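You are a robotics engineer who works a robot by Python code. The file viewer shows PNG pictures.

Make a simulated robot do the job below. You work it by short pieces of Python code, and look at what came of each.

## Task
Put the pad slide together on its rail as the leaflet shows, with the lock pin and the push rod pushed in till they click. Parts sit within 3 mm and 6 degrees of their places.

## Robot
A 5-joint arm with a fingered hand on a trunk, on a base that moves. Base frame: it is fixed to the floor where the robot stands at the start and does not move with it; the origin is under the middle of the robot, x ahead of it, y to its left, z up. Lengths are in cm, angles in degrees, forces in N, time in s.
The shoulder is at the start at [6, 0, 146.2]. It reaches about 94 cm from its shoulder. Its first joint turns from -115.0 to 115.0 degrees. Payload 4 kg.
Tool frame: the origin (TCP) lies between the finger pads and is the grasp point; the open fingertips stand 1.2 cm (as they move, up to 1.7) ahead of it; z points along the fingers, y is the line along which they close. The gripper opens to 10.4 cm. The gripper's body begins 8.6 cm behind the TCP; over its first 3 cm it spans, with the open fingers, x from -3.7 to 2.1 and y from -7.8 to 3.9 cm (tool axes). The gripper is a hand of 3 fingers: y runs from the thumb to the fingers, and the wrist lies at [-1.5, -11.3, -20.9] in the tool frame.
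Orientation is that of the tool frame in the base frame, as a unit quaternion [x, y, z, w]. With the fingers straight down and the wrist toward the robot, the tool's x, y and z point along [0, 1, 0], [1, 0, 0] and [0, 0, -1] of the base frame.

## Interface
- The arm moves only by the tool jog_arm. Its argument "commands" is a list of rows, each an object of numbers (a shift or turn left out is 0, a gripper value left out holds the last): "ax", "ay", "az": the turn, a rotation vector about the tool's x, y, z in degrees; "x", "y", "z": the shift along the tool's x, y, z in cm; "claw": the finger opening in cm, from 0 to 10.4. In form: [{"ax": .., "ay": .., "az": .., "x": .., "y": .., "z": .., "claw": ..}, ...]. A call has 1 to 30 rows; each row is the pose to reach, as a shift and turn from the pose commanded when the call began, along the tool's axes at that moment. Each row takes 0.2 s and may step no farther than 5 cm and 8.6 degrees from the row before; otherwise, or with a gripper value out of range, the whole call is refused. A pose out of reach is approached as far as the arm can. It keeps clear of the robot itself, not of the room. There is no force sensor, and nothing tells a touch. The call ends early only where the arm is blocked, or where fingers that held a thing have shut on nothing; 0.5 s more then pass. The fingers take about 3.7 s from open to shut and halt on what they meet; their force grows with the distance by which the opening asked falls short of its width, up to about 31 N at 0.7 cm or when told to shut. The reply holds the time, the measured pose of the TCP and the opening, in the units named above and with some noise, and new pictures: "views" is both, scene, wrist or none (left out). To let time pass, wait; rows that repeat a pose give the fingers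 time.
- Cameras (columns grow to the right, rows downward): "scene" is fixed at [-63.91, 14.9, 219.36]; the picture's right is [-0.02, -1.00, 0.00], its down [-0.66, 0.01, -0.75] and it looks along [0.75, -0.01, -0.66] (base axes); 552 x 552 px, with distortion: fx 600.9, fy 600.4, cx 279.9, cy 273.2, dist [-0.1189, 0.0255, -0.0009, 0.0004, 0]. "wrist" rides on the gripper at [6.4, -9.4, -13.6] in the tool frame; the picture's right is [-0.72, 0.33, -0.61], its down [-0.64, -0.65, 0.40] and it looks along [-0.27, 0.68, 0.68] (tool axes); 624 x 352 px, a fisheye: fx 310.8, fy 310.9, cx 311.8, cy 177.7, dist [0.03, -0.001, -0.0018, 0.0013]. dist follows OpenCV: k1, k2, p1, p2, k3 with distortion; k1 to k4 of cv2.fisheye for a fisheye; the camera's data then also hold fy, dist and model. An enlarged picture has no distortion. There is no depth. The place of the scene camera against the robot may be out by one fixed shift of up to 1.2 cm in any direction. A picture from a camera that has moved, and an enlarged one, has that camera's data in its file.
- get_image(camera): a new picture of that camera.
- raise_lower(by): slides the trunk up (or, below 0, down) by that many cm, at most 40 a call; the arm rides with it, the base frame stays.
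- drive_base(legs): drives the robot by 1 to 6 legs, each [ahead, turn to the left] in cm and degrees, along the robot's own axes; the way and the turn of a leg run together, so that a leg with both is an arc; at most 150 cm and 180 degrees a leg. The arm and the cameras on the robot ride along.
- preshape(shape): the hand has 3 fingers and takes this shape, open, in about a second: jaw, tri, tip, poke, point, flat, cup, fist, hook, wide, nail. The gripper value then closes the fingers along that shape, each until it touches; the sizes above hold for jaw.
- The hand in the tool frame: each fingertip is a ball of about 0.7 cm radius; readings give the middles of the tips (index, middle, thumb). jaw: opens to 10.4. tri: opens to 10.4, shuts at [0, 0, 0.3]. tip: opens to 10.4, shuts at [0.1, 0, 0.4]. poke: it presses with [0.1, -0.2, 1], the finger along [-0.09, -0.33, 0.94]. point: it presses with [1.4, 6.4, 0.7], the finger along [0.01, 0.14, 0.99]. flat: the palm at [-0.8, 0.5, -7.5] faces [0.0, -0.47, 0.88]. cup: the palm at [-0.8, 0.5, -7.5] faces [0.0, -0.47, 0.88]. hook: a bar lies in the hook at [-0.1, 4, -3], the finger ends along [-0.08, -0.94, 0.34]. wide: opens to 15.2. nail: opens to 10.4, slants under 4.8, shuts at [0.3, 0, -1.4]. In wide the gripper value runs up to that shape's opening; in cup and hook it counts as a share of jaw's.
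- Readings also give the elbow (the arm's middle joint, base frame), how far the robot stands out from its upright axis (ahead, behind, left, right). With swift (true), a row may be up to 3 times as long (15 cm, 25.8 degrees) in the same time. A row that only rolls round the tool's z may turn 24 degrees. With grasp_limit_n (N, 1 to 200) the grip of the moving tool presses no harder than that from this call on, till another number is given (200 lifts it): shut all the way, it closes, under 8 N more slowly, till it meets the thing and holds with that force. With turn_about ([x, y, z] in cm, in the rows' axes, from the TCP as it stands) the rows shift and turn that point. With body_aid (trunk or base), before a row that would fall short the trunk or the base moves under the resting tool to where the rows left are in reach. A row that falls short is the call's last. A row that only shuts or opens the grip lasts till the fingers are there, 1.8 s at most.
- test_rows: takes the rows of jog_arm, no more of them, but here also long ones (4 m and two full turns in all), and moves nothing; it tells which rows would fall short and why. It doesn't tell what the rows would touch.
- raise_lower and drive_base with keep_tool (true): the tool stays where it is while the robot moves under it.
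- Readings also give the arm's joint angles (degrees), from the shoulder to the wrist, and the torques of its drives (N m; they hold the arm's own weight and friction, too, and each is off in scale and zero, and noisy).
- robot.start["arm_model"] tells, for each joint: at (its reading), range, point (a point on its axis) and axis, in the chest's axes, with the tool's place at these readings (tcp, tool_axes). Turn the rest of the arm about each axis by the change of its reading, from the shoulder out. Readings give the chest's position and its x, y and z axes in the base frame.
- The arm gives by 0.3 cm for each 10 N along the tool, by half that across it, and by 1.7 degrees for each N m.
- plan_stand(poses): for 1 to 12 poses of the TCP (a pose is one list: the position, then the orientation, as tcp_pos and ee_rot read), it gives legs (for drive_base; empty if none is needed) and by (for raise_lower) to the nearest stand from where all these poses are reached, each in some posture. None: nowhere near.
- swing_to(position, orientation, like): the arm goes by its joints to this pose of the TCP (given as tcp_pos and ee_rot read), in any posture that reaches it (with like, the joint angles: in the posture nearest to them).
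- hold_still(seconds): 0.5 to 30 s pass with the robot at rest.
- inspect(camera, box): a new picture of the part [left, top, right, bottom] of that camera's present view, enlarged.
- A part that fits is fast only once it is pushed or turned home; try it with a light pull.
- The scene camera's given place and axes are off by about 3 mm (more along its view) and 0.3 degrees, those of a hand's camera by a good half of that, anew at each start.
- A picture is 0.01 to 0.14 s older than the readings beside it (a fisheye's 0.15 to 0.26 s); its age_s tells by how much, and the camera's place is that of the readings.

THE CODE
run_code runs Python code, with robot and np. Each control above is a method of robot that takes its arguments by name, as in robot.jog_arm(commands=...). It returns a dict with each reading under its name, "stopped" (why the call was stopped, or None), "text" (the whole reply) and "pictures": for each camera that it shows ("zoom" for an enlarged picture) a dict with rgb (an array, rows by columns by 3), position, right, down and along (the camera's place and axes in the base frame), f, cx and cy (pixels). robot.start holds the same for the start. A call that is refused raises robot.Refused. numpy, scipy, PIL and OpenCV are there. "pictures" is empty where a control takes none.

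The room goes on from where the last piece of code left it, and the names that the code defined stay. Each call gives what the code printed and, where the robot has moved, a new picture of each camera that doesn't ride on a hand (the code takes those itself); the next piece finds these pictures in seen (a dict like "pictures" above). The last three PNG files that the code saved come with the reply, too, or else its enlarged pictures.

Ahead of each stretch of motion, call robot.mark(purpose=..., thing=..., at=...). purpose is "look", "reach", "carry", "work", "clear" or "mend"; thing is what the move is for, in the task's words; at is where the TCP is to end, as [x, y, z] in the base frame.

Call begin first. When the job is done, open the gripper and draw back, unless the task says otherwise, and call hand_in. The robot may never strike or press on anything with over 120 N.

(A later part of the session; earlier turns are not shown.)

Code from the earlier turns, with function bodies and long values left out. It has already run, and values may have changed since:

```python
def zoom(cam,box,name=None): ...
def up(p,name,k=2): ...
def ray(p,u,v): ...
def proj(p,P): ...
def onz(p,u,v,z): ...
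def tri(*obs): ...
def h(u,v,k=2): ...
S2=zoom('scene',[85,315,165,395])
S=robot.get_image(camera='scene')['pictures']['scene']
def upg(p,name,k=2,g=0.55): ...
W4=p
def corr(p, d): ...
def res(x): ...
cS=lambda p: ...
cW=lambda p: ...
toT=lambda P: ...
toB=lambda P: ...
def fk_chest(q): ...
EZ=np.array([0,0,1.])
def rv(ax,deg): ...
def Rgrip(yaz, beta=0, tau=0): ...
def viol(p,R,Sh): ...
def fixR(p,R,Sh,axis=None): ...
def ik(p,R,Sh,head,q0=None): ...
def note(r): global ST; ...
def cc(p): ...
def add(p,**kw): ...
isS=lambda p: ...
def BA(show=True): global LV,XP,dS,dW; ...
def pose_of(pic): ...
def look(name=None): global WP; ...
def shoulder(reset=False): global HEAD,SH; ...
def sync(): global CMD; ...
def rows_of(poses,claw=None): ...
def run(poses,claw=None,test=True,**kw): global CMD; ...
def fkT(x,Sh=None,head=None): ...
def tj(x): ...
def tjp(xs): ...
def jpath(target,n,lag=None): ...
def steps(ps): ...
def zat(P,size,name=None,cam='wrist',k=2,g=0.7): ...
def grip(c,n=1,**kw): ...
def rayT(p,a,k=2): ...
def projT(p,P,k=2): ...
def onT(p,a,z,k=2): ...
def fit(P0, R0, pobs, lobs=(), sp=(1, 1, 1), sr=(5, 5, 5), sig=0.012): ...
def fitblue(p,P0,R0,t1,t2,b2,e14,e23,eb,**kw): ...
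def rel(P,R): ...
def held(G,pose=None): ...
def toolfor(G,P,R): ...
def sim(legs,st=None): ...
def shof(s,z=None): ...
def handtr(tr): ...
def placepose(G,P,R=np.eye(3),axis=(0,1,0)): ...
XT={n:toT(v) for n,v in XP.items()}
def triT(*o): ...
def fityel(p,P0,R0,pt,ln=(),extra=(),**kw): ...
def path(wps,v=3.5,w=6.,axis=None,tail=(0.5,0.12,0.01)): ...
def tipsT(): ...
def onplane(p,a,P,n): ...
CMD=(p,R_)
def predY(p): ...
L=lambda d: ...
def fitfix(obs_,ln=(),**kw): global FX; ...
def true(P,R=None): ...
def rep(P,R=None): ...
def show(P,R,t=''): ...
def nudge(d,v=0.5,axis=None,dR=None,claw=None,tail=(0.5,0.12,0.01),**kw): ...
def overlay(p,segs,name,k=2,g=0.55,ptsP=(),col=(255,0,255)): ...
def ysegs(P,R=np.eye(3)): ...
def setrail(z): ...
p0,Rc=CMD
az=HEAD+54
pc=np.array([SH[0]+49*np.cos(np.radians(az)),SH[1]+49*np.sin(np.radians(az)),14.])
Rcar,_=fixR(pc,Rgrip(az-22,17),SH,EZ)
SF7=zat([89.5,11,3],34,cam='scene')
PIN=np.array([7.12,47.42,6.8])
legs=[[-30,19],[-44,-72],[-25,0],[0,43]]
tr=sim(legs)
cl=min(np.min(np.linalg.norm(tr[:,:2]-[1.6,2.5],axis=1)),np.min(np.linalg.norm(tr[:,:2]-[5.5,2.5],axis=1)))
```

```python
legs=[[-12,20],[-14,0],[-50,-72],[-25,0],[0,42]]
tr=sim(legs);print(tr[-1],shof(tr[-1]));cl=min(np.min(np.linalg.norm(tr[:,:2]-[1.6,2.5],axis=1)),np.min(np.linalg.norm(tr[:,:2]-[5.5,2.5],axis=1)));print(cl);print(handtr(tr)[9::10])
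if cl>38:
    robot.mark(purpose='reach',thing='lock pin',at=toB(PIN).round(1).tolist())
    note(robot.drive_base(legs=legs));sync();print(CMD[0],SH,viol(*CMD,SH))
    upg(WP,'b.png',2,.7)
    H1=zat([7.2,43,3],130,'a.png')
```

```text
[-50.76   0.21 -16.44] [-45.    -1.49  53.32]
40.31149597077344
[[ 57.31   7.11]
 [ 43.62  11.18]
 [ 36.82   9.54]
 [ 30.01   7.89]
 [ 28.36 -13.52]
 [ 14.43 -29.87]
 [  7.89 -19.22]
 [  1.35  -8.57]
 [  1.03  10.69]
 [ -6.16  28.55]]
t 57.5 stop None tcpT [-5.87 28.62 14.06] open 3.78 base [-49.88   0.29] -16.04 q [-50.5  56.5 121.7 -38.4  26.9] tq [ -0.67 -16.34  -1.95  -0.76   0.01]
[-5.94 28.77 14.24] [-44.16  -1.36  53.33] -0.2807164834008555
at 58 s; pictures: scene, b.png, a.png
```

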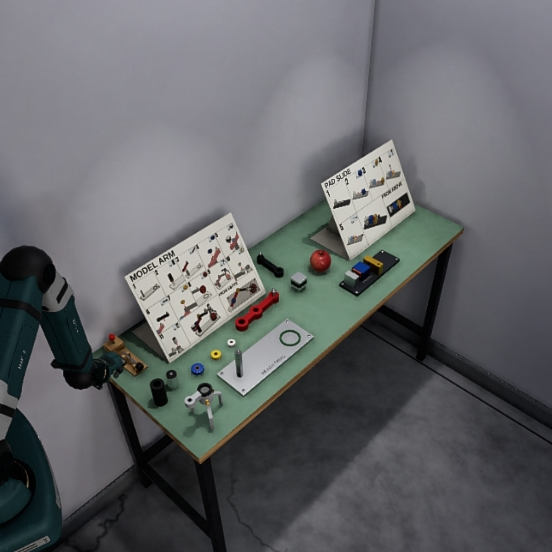

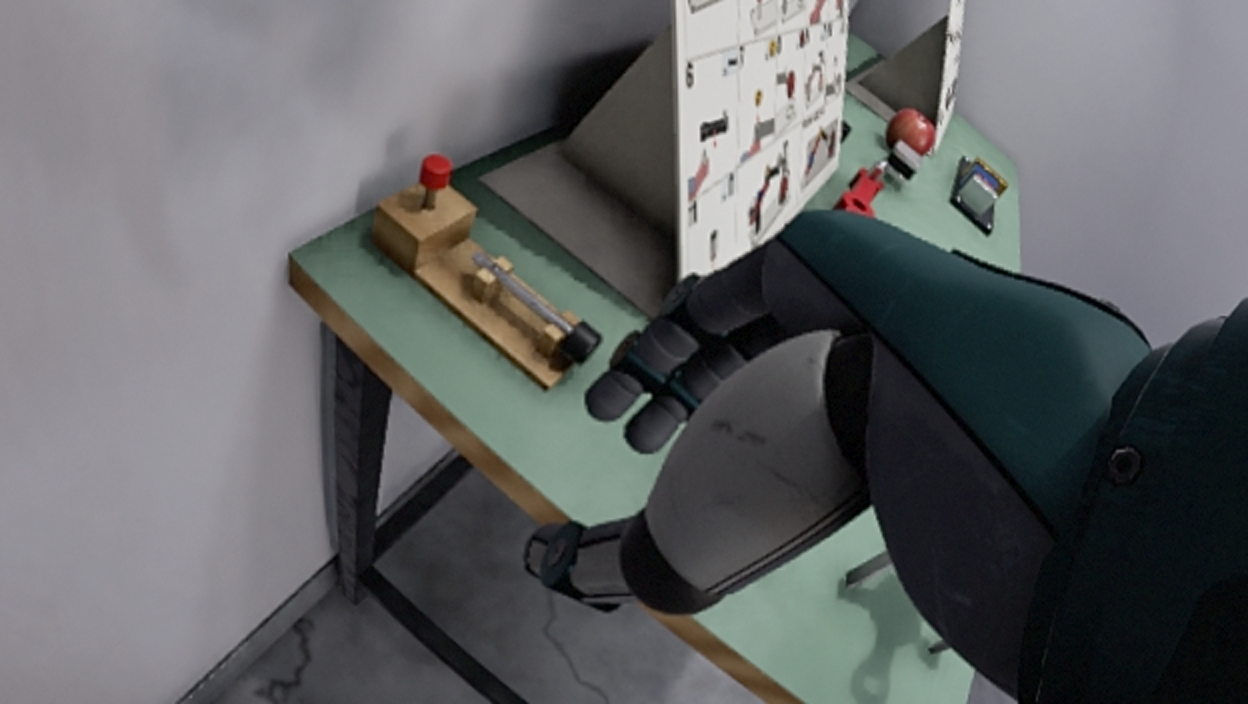

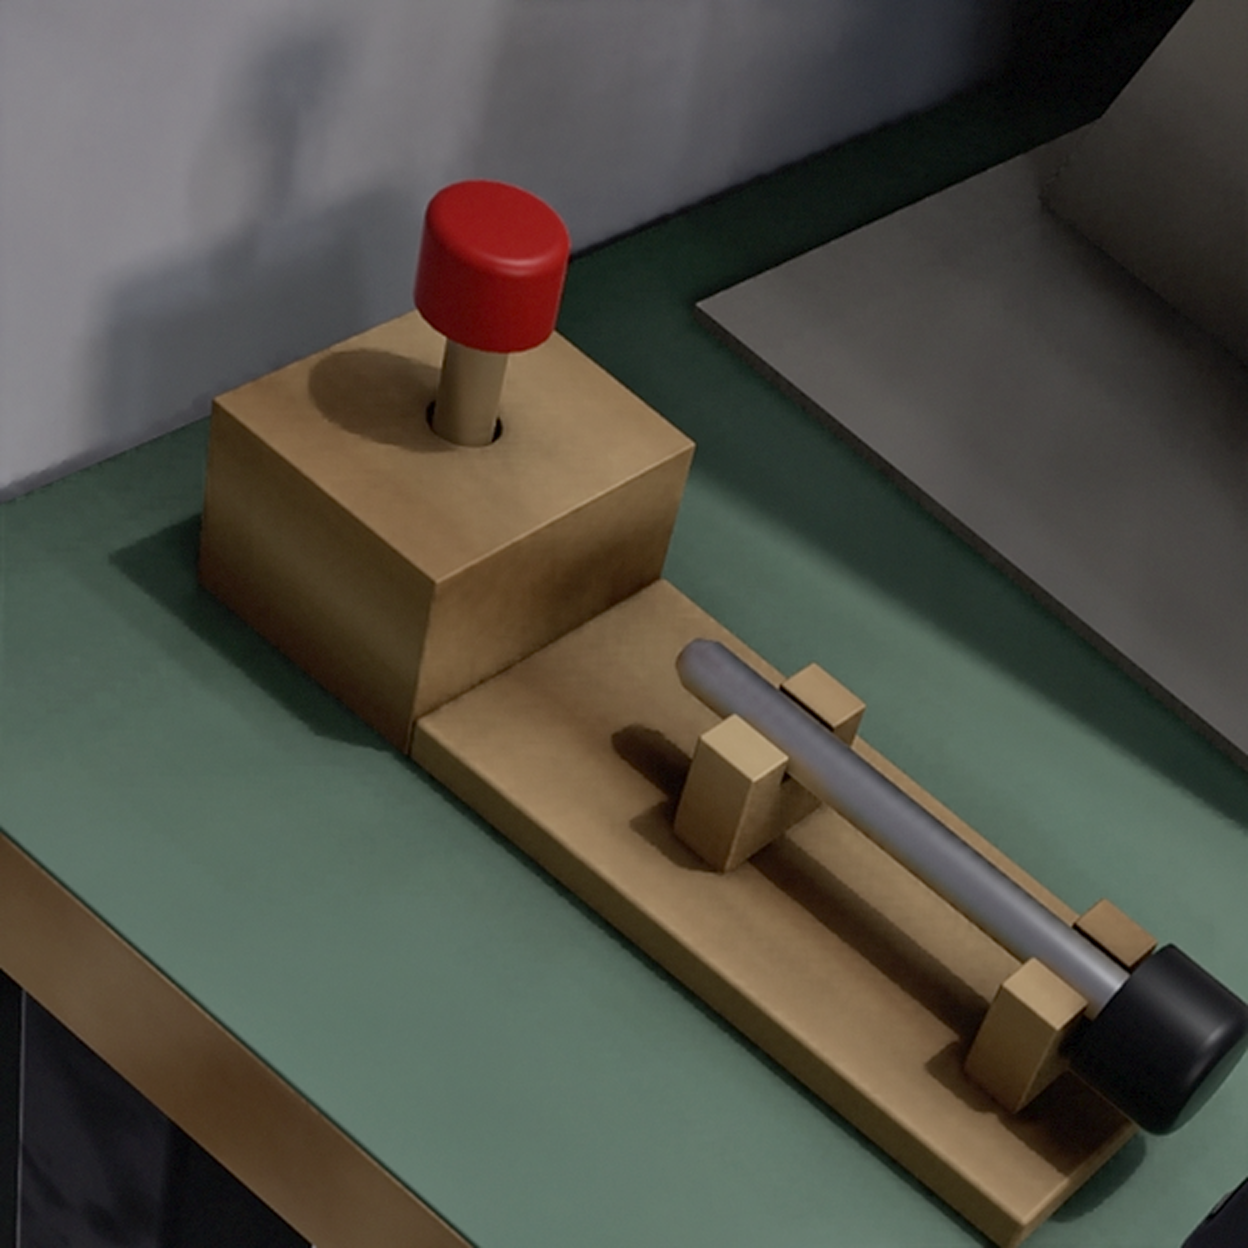

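```python
H0=np.array([7.13,47.44,3.5])
MH={k:XT['H '+k]-H0 for k in ('tlb','tlf','trf','trb')};MH['fr']=XT['H base fr top']-H0
def fithold(p,pt,**kw):
    global HX
    HX=fit(H0,np.eye(3),[(p,a,MH[n]) for n,a in pt.items()],sr=(.3,.3,.4),**kw);print(' offset',HX[0]-H0);return HX
fithold(H1,dict(tlb=(212,399),tlf=(436,584),trf=(695,444)),sp=(.5,.5,.15))
off=HX[0]-H0
def circle(C,ax,r,n=36):
    ax=np.array(ax,float);ax/=np.linalg.norm(ax);a=np.cross(ax,[0.3,0.5,0.8]);a/=np.linalg.norm(a);b=np.cross(ax,a)
    P=[np.array(C)+r*(a*np.cos(t)+b*np.sin(t)) for t in np.linspace(0,2*np.pi,n+1)];return list(zip(P,P[1:]))
def cyl(p,A,B,r):
    A=np.array(A,float);B=np.array(B,float);ax=B-A;o=rayT(p,(0,0))[0];t=np.cross(ax,A-o);t/=np.linalg.norm(t)
    return circle(A,ax,r)+circle(B,ax,r)+[(A+r*t,B+r*t),(A-r*t,B-r*t)]
def holdsegs(p,off):
    P=PIN+off;K=KN+off
    return cyl(p,P,P-[0,0,1.4],0.89)+cyl(p,P-[0,0,1.4],P-[0,0,3.3],0.4)+cyl(p,K-0.78*RD,K+0.78*RD,1.1)+cyl(p,K+0.78*RD,K+8.4*RD,0.4)
KN=np.array([7.38,34.75,2.65]);RD=np.array([-0.02,1,0])
overlay(H1,holdsegs(H1,off),'a.png');overlay(S2,holdsegs(S2,0),'b.png')
SF8=zat([88,11,3],45,cam='scene');overlay(SF8,ysegs(np.array([90.11,12.16,1.39]))+circle([90.11,8.77,5.26],EZ,0.45),'c.png')
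```

```text
fit [ 7.49 47.46  3.62] rpy [ 0.47 -0.15 -0.06] maxres 1.3 sd [0.06 0.04 0.06 0.23 0.22 0.19]
 offset [0.36 0.02 0.12]
at 58 s; pictures: a.png, b.png, c.png
```

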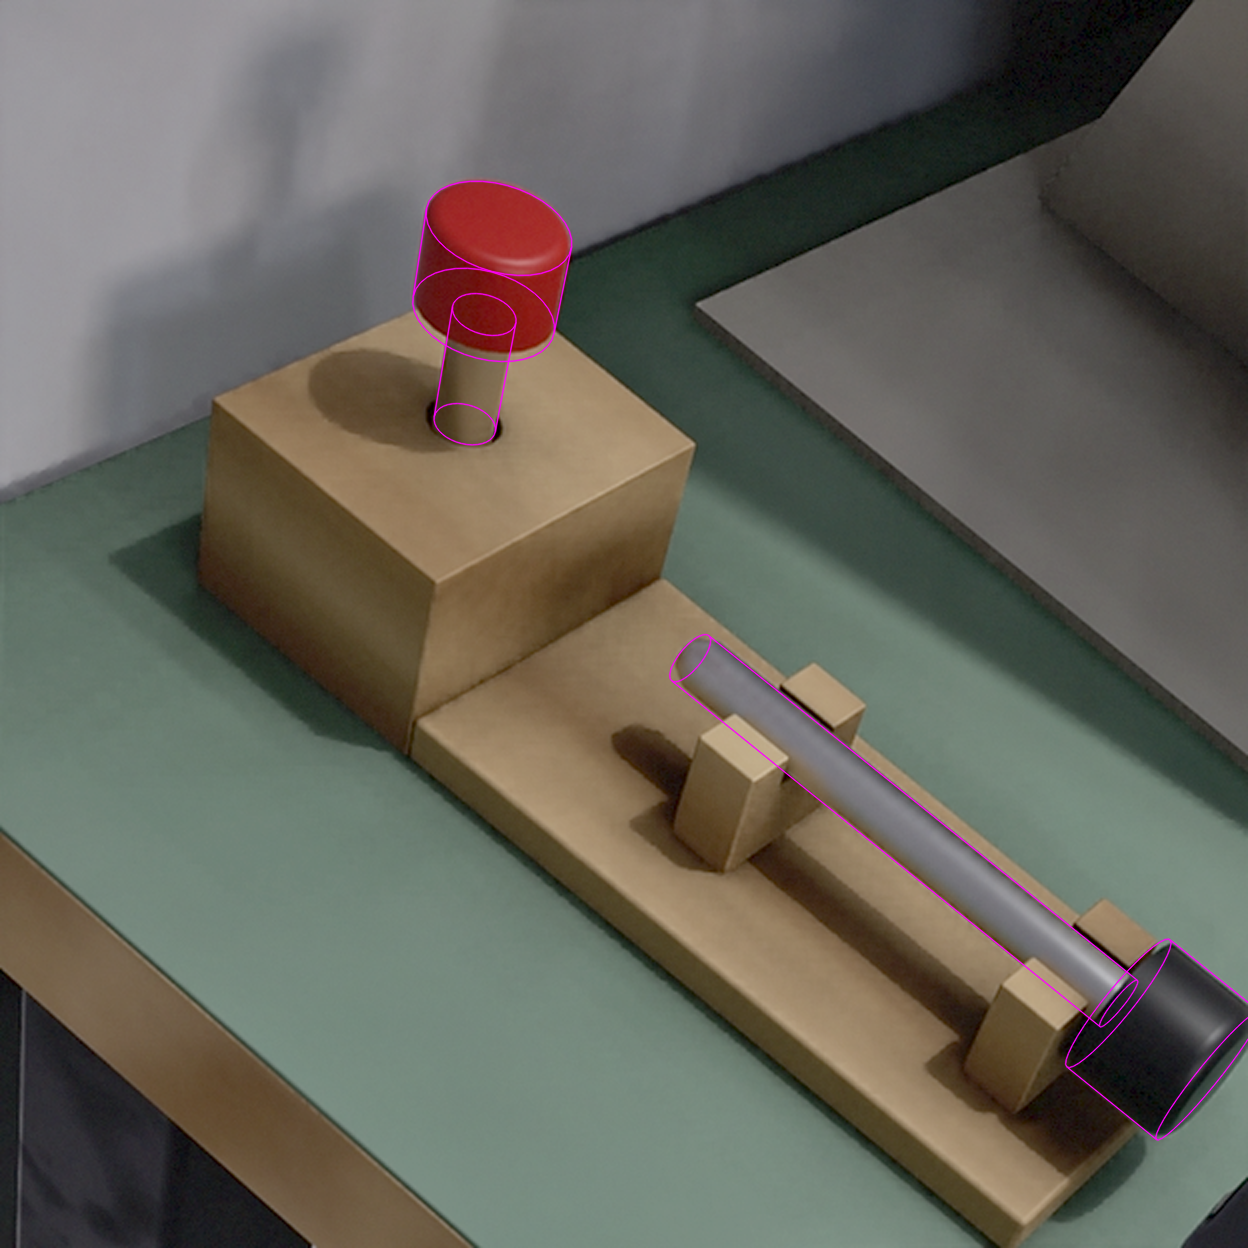

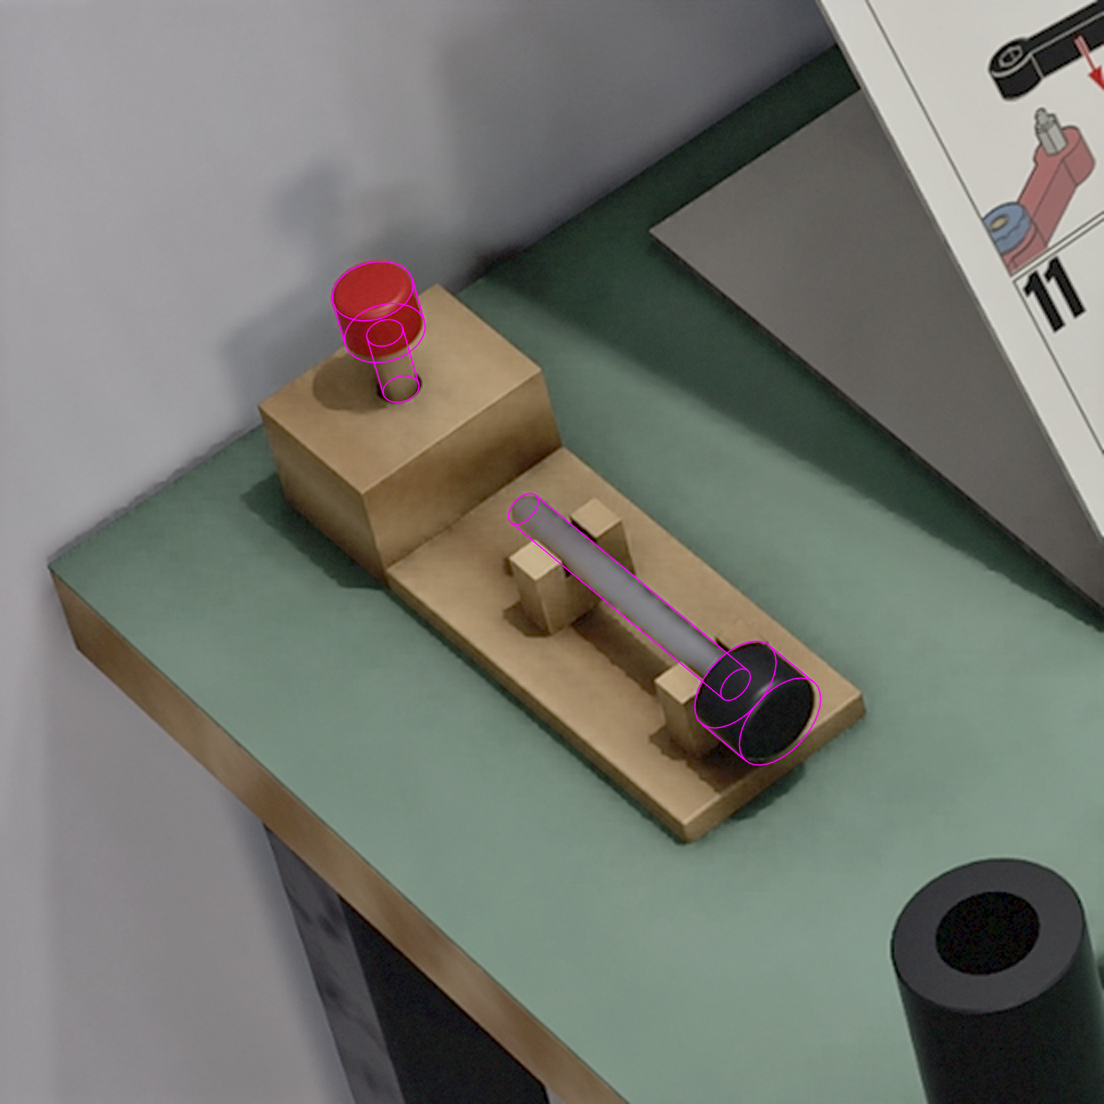

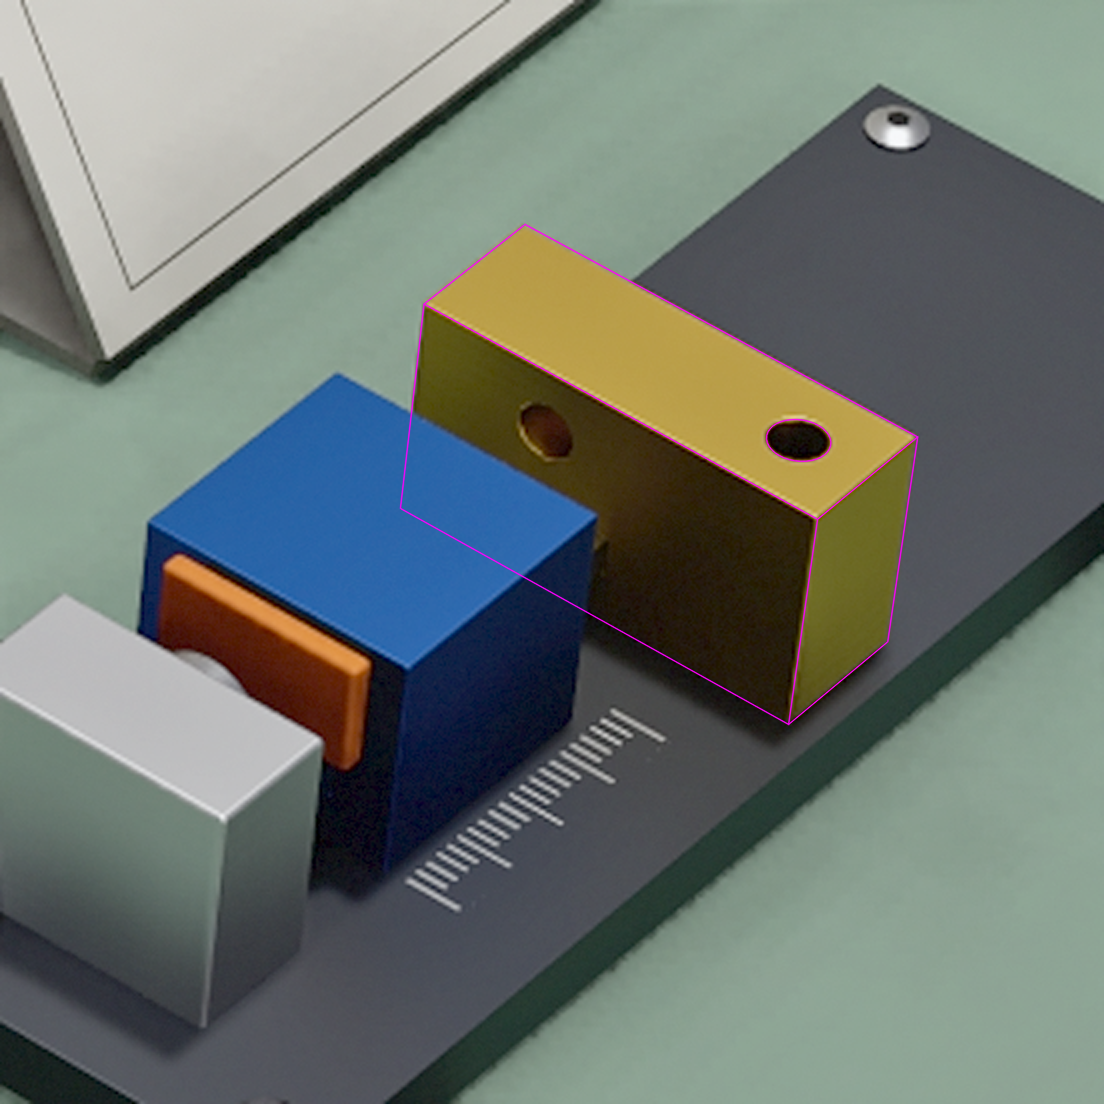

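```python
PIN=np.array([7.12,47.42,6.83])
pg=np.array([PIN[0],PIN[1],6.65])+[0.25,0.05,0.05]
Rp,a=fixR(pg,Rgrip(25,14),SH,EZ);al=25+a
pg=pg+Rgrip(al)@[0.08,-0.05,0];print(al,ik(pg,Rp,SH,HEAD))
robot.mark(purpose='reach',thing='lock pin',at=toB(pg).round(1).tolist())
run(path([(pg+[-1.3,-2,3.8],Rp),(pg+[0,-0.15,2.2],Rp)],v=2.6,w=5),claw=3.5)
H2=zat([7.3,47.4,6],130,'a.png');overlay(H2,holdsegs(H2,off),'a.png',ptsP=tipsT())
SH2=zat([7.2,47,7],60,'b.png',cam='scene',g=0.5)
```

```text
23.43873326831409 (array([-57.36,  84.26,  59.46,  -2.92,  22.56]), np.float64(0.019087691571979905))
t 60.2 stop None tcpT [ 7.24 47.42  8.81] open 3.61 base [-49.88   0.29] -16.04 q [-57.1  80.6  63.4  -3.4  22.4] tq [  0.13 -22.26  -5.82  -0.76  -0.08]
rows 12 meas [ 7.29 47.52  8.83] err [-0.    0.15 -0.07] [ 0.02 -0.25 -0.12]
at 60 s; pictures: scene, a.png, b.png
```

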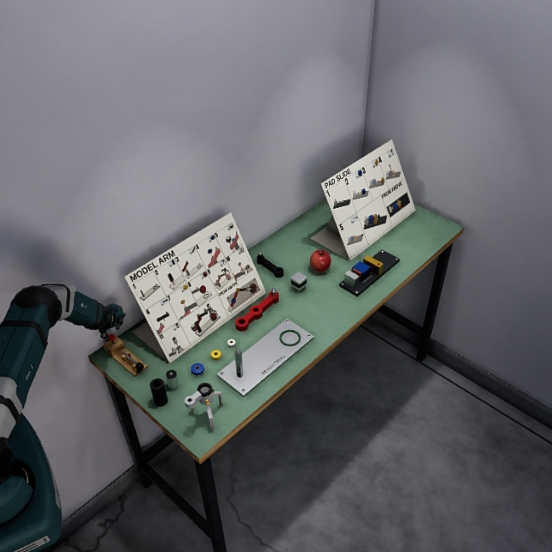

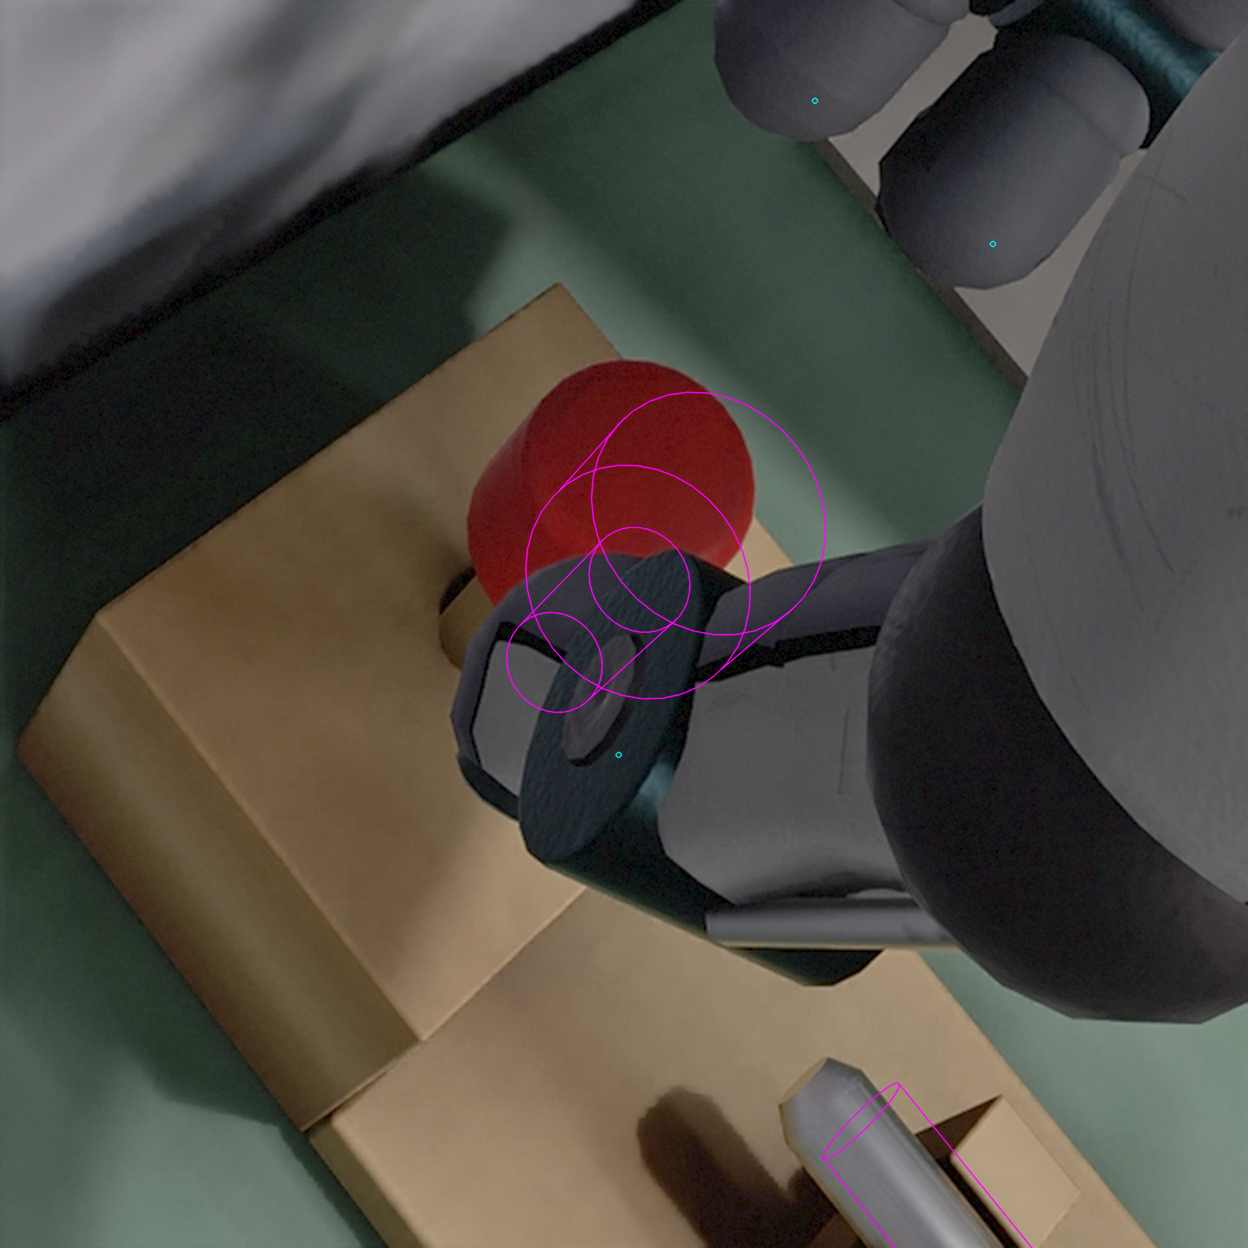

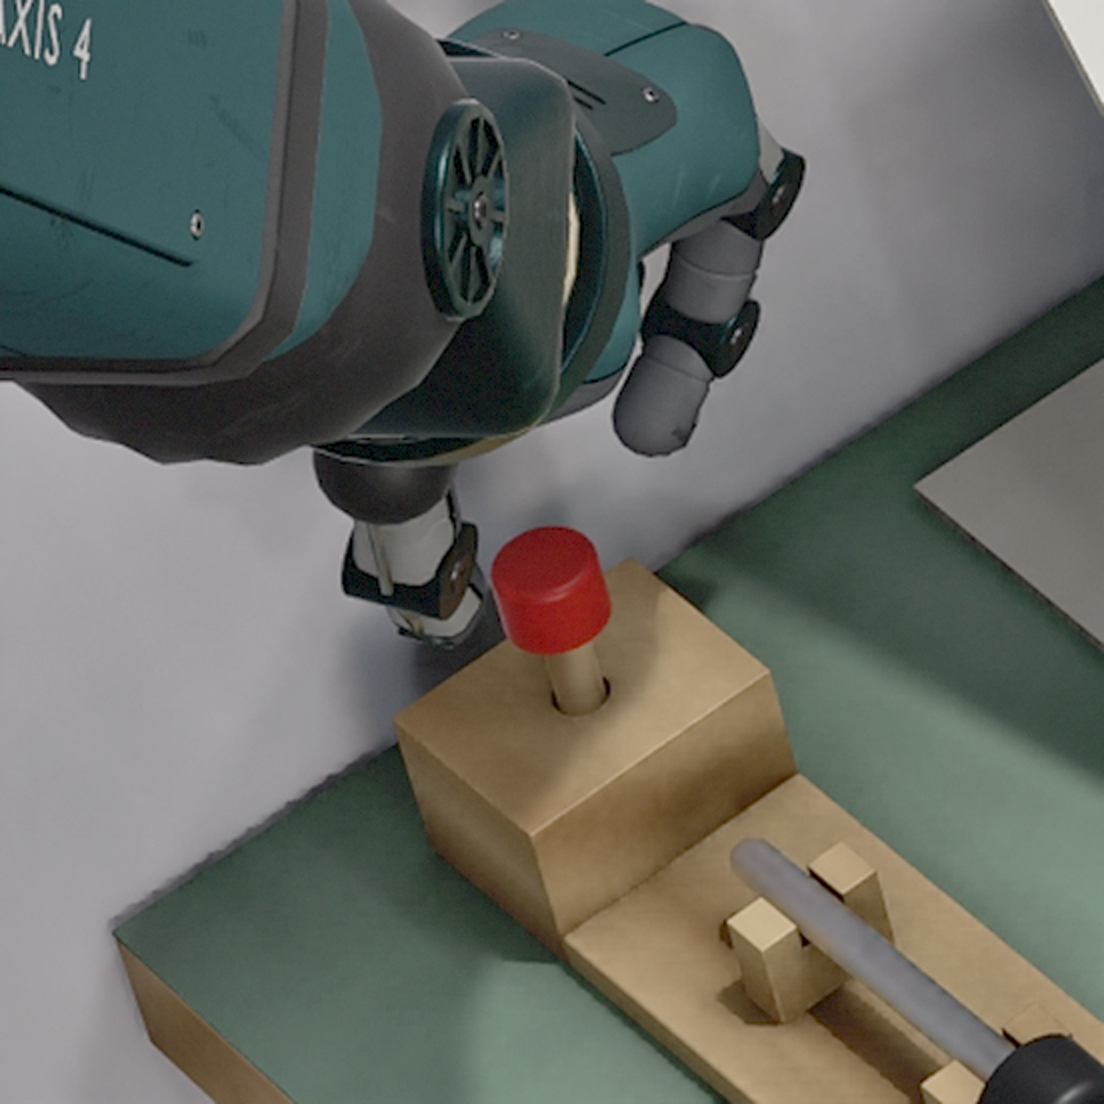

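```python
dT=np.array([0.25,0.23,0.02])
def tipsT():
    p,R=pose_of(WP);return (np.array(ST['fingertips'])+dT)@R.T+p
fithold(H2,dict(tlb=(97,612),tlf=(421,1042),trb=(558,282)),sp=(.5,.5,.3))
off=HX[0]-H0;pinr=HX[0]+HX[1]@(PIN-H0);print('pin top',pinr)
pm_,Rm_=pose_of(WP)
want=pinr+[0,0,-0.18]+Rgrip(al)@[0.08,0.05,0]-Rp@dT
print(want,want-pm_)
nudge(want-pm_,v=1.0,axis=EZ)
H3=zat([7.3,47.4,6],130);overlay(H3,holdsegs(H3,off),'a.png',ptsP=tipsT())
SH3=zat([7.2,47,7],45,'b.png',cam='scene',g=0.5)
```

```text
fit [ 7.31 47.93  3.61] rpy [ 0.32  0.42 -0.  ] maxres 3.6 sd [0.03 0.01 0.06 0.28 0.26 0.14]
 offset [0.18 0.49 0.11]
pin top [ 7.32 47.89  6.94]
[ 7.22 47.67  6.72] [-0.07  0.14 -2.11]
t 61.3 stop None tcpT [ 7.2  47.56  6.79] open 3.61 base [-49.88   0.29] -16.04 q [-57.3  83.9  60.2  -3.6  22.5] tq [  0.29 -22.56  -5.86  -0.77  -0.07]
rows 5 meas [ 7.16 47.59  6.83] err [-0.06  0.07  0.04] [ 0.14 -0.21 -0.05]
at 61 s; pictures: scene, a.png, b.png
```

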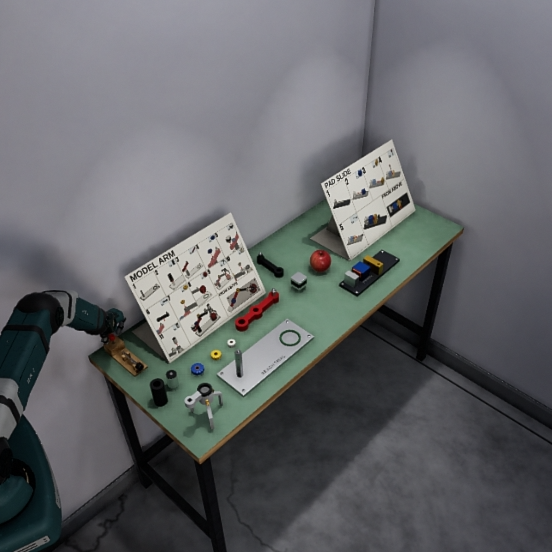

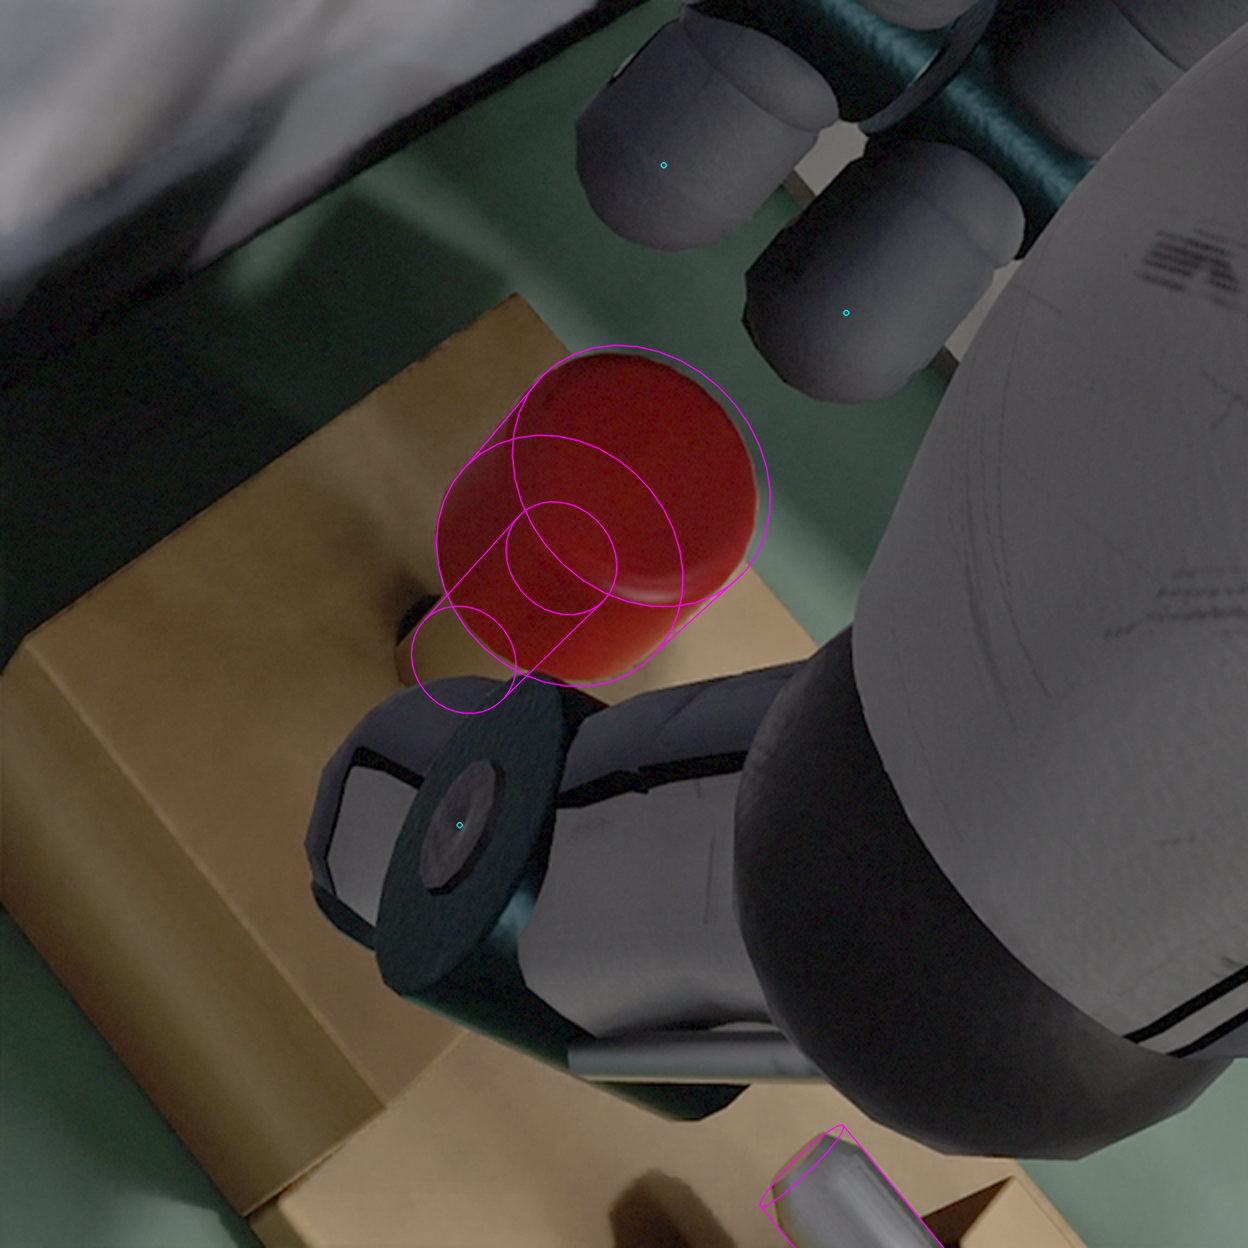

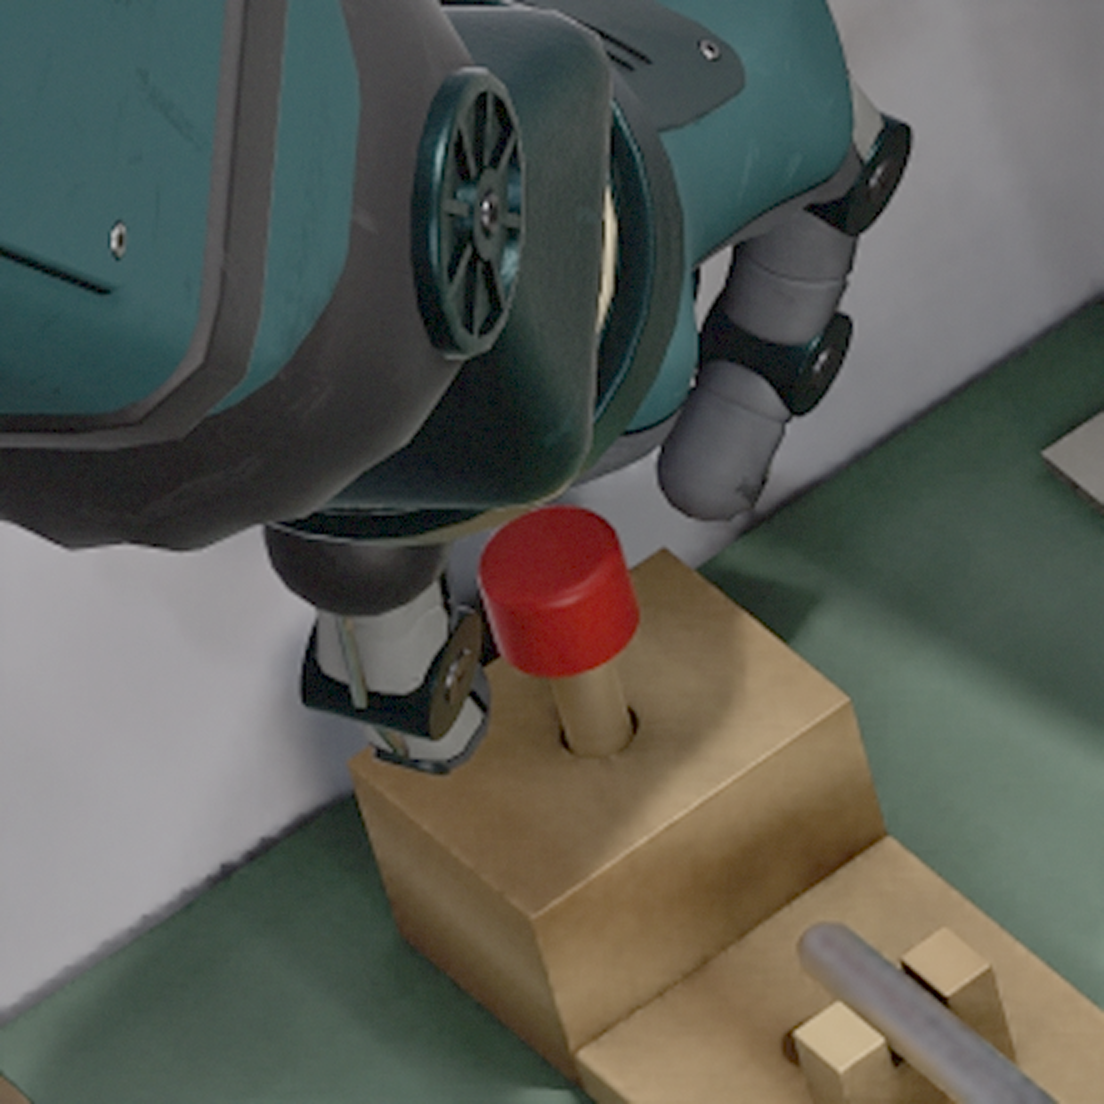

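```python
fithold(H3,dict(tlb=(22,640),tlf=(385,1108),trb=(517,292)),sp=(.5,.5,.3))
def tri2(pw,a,ps,b,X,X0):
    o,d=rayT(pw,a);o=X[1].T@(o-X[0])+X0;d=X[1].T@d;o2,d2=rayT(ps,b)
    t=np.linalg.lstsq(np.stack([d,-d2],1),o2-o,rcond=None)[0];return o+t[0]*d,np.linalg.norm(o+t[0]*d-o2-t[1]*d2)
m,e=tri2(H3,(843,305),SH3,(712,468),HX,H0)
Rg=Rgrip(al);print('middle rel pin top (x,y,down)',(m-PIN)@Rg,e)
print((((tipsT()-HX[0])@HX[1]+H0)-PIN)@Rg)
print(projT(SH3,(tipsT()-HX[0])@HX[1]+H0))
```

```text
fit [ 7.31 47.92  3.57] rpy [0.25 0.26 0.09] maxres 2.4 sd [0.03 0.01 0.05 0.28 0.26 0.14]
 offset [0.18 0.48 0.07]
middle rel pin top (x,y,down) [-0.88  2.33  0.4 ] 0.028920790779212877
[[ 0.75  2.42  0.22]
 [-0.96  2.42  0.56]
 [ 0.09 -2.48  0.31]]
[[602.56 421.02]
 [724.28 471.83]
 [442.92 711.34]]
at 61 s; pictures: none, as the robot has not moved
```

```python
p=CMD[0]+[0.02,0.02,-0.25];R_=fixR(p,CMD[1],SH,EZ)[0]
note(robot.jog_arm(commands=rows_of([(p,R_),(p,R_)],[3.0,0]),grasp_limit_n=12));CMD=(p,R_);shoulder();print(look()[0],ST['fingertips'])
H4=zat([7.3,47.4,6],130);overlay(H4,holdsegs(H4,off),'a.png',ptsP=tipsT())
SH4=zat([7.2,47,7],45,'b.png',cam='scene',g=0.5)
print((((tipsT()-HX[0])@HX[1]+H0)-PIN)@Rg)
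```

```text
t 63.4 stop None tcpT [ 7.32 47.51  6.51] open 1.0 base [-49.88   0.29] -16.04 q [-57.3  84.4  59.6  -3.5  22.5] tq [ -0.17 -22.41  -6.04  -0.6   -0.09]
[ 7.19 47.77  6.68] [[0.59, 1.06, 0.43], [-1.23, 1.14, 0.49], [-0.01, -1.38, 0.27]]
[[ 0.86  1.13  0.45]
 [-0.9   1.21  0.93]
 [ 0.24 -1.31  0.45]]
at 63 s; pictures: scene, a.png, b.png
```

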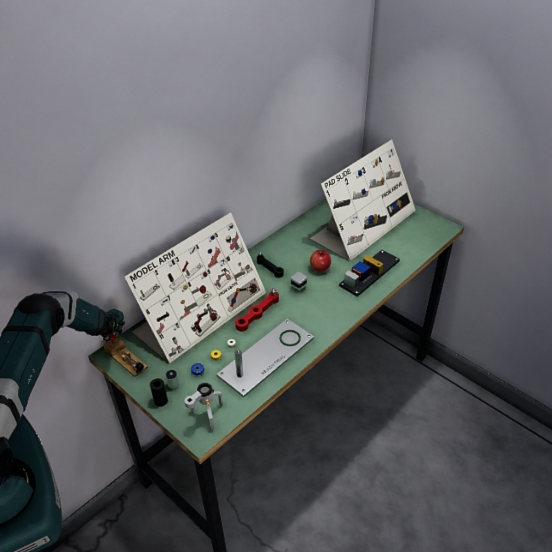

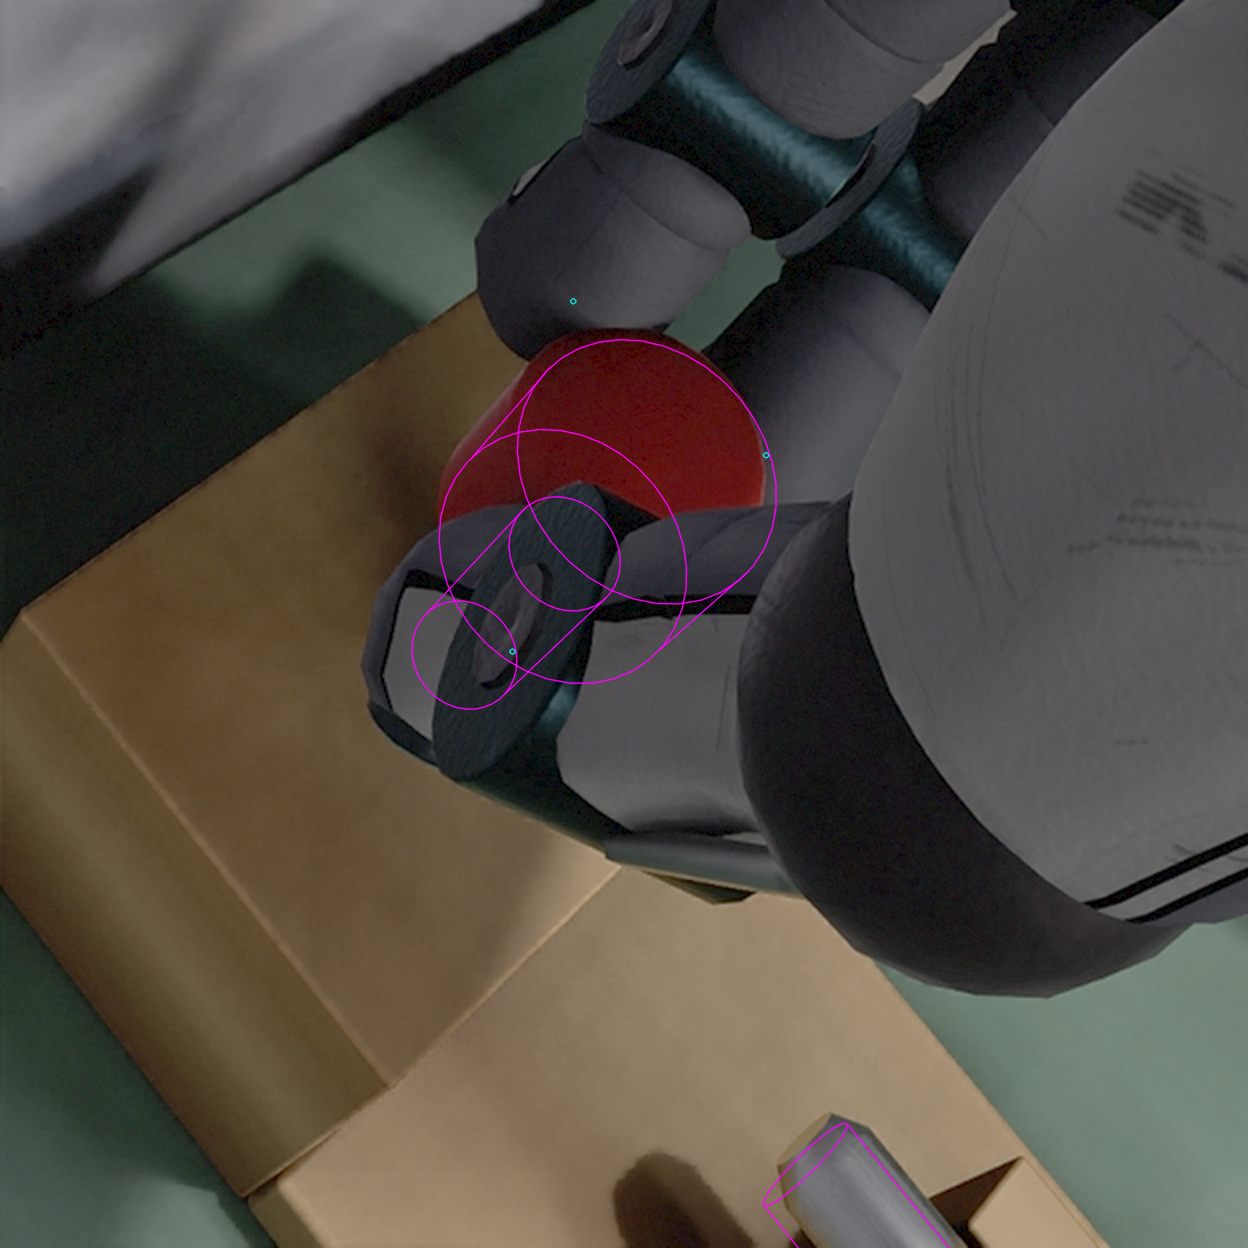

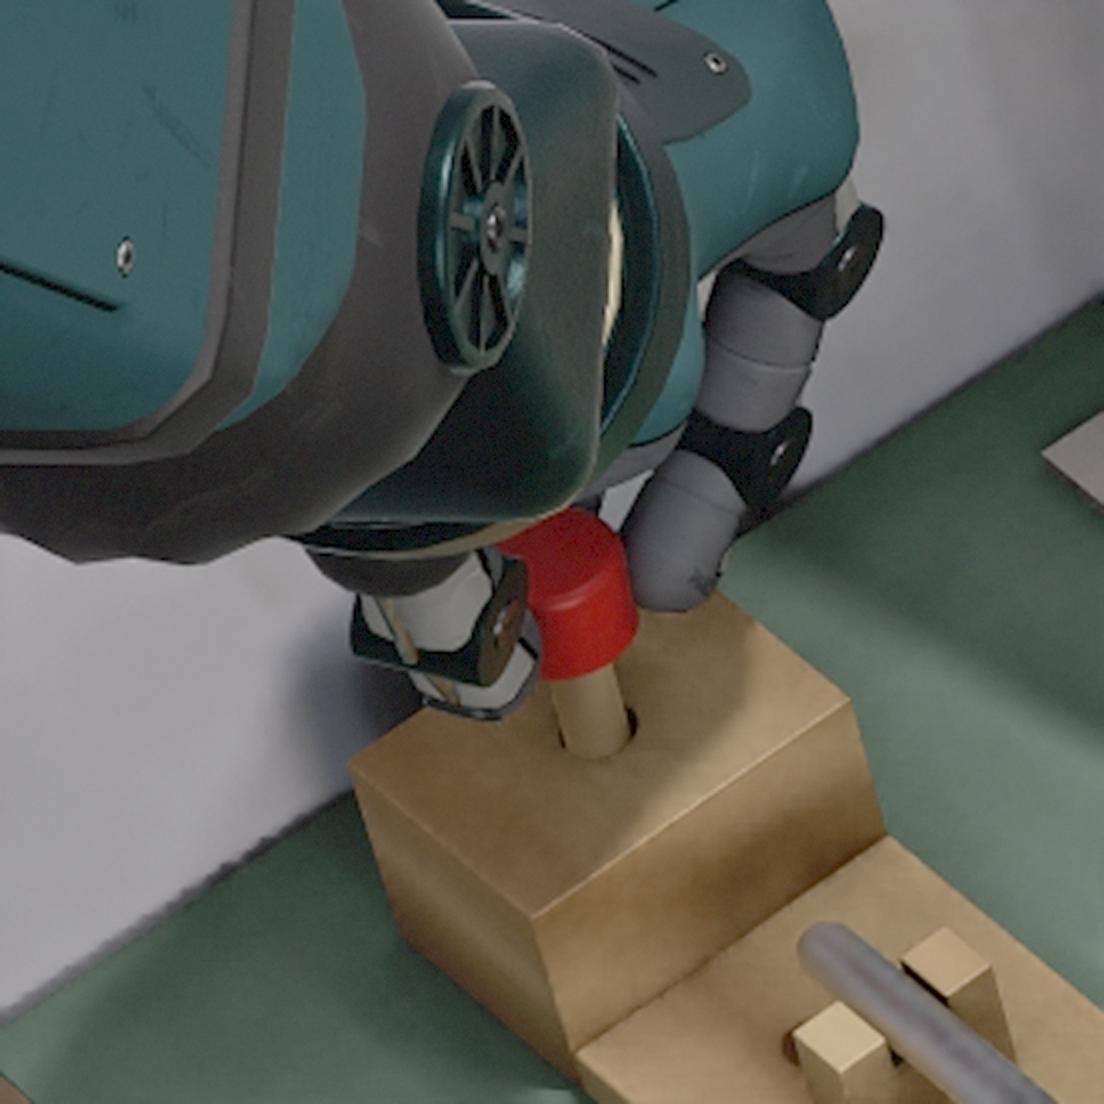

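```python
fithold(H4,dict(tlb=(18,611),tlf=(391,1088)),sp=(.5,.5,.1))
GP=rel(HX[0]+HX[1]@(PIN-H0),HX[1]);print(GP[0])
robot.mark(purpose='carry',thing='lock pin',at=toB([90.1,8.8,11.5]).round(1).tolist())
nudge([0,0,4.6],v=0.9,axis=EZ,tail=(0.6,0.1))
print(ST['fingertips'])
def pinsegs(p,P,R,L=6.3):
    ax=R[:,2];return cyl(p,P,P-1.3*ax,0.89)+cyl(p,P-1.3*ax,P-L*ax,0.395)
P_,R_=held(GP)
H5=zat(P_-[0,0,3],130);overlay(H5,pinsegs(H5,P_,R_),'a.png')
SH5=zat([7.2,47,8],45,cam='scene');overlay(SH5,pinsegs(SH5,HX[1].T@(P_-HX[0])+H0,HX[1].T@R_),'b.png')
```

```text
fit [ 7.31 48.    3.79] rpy [ 0.13  0.11 -0.4 ] maxres 1.5 sd [0.03 0.01 0.06 0.29 0.3  0.24]
 offset [0.18 0.56 0.29]
[ 0.24  0.2  -0.39]
t 65.3 stop None tcpT [ 7.44 47.5  11.  ] open 1.01 base [-49.88   0.29] -16.04 q [-57.2  77.3  66.1  -3.   22.4] tq [ -0.22 -22.6   -5.71  -0.73   0.  ]
rows 7 meas [ 7.3  47.61 10.98] err [ 0.05  0.07 -0.17] [ 0.12 -0.22 -0.09]
[[0.59, 1.06, 0.43], [-1.09, 0.97, 0.36], [-0.01, -1.38, 0.27]]
at 65 s; pictures: scene, a.png, b.png
```

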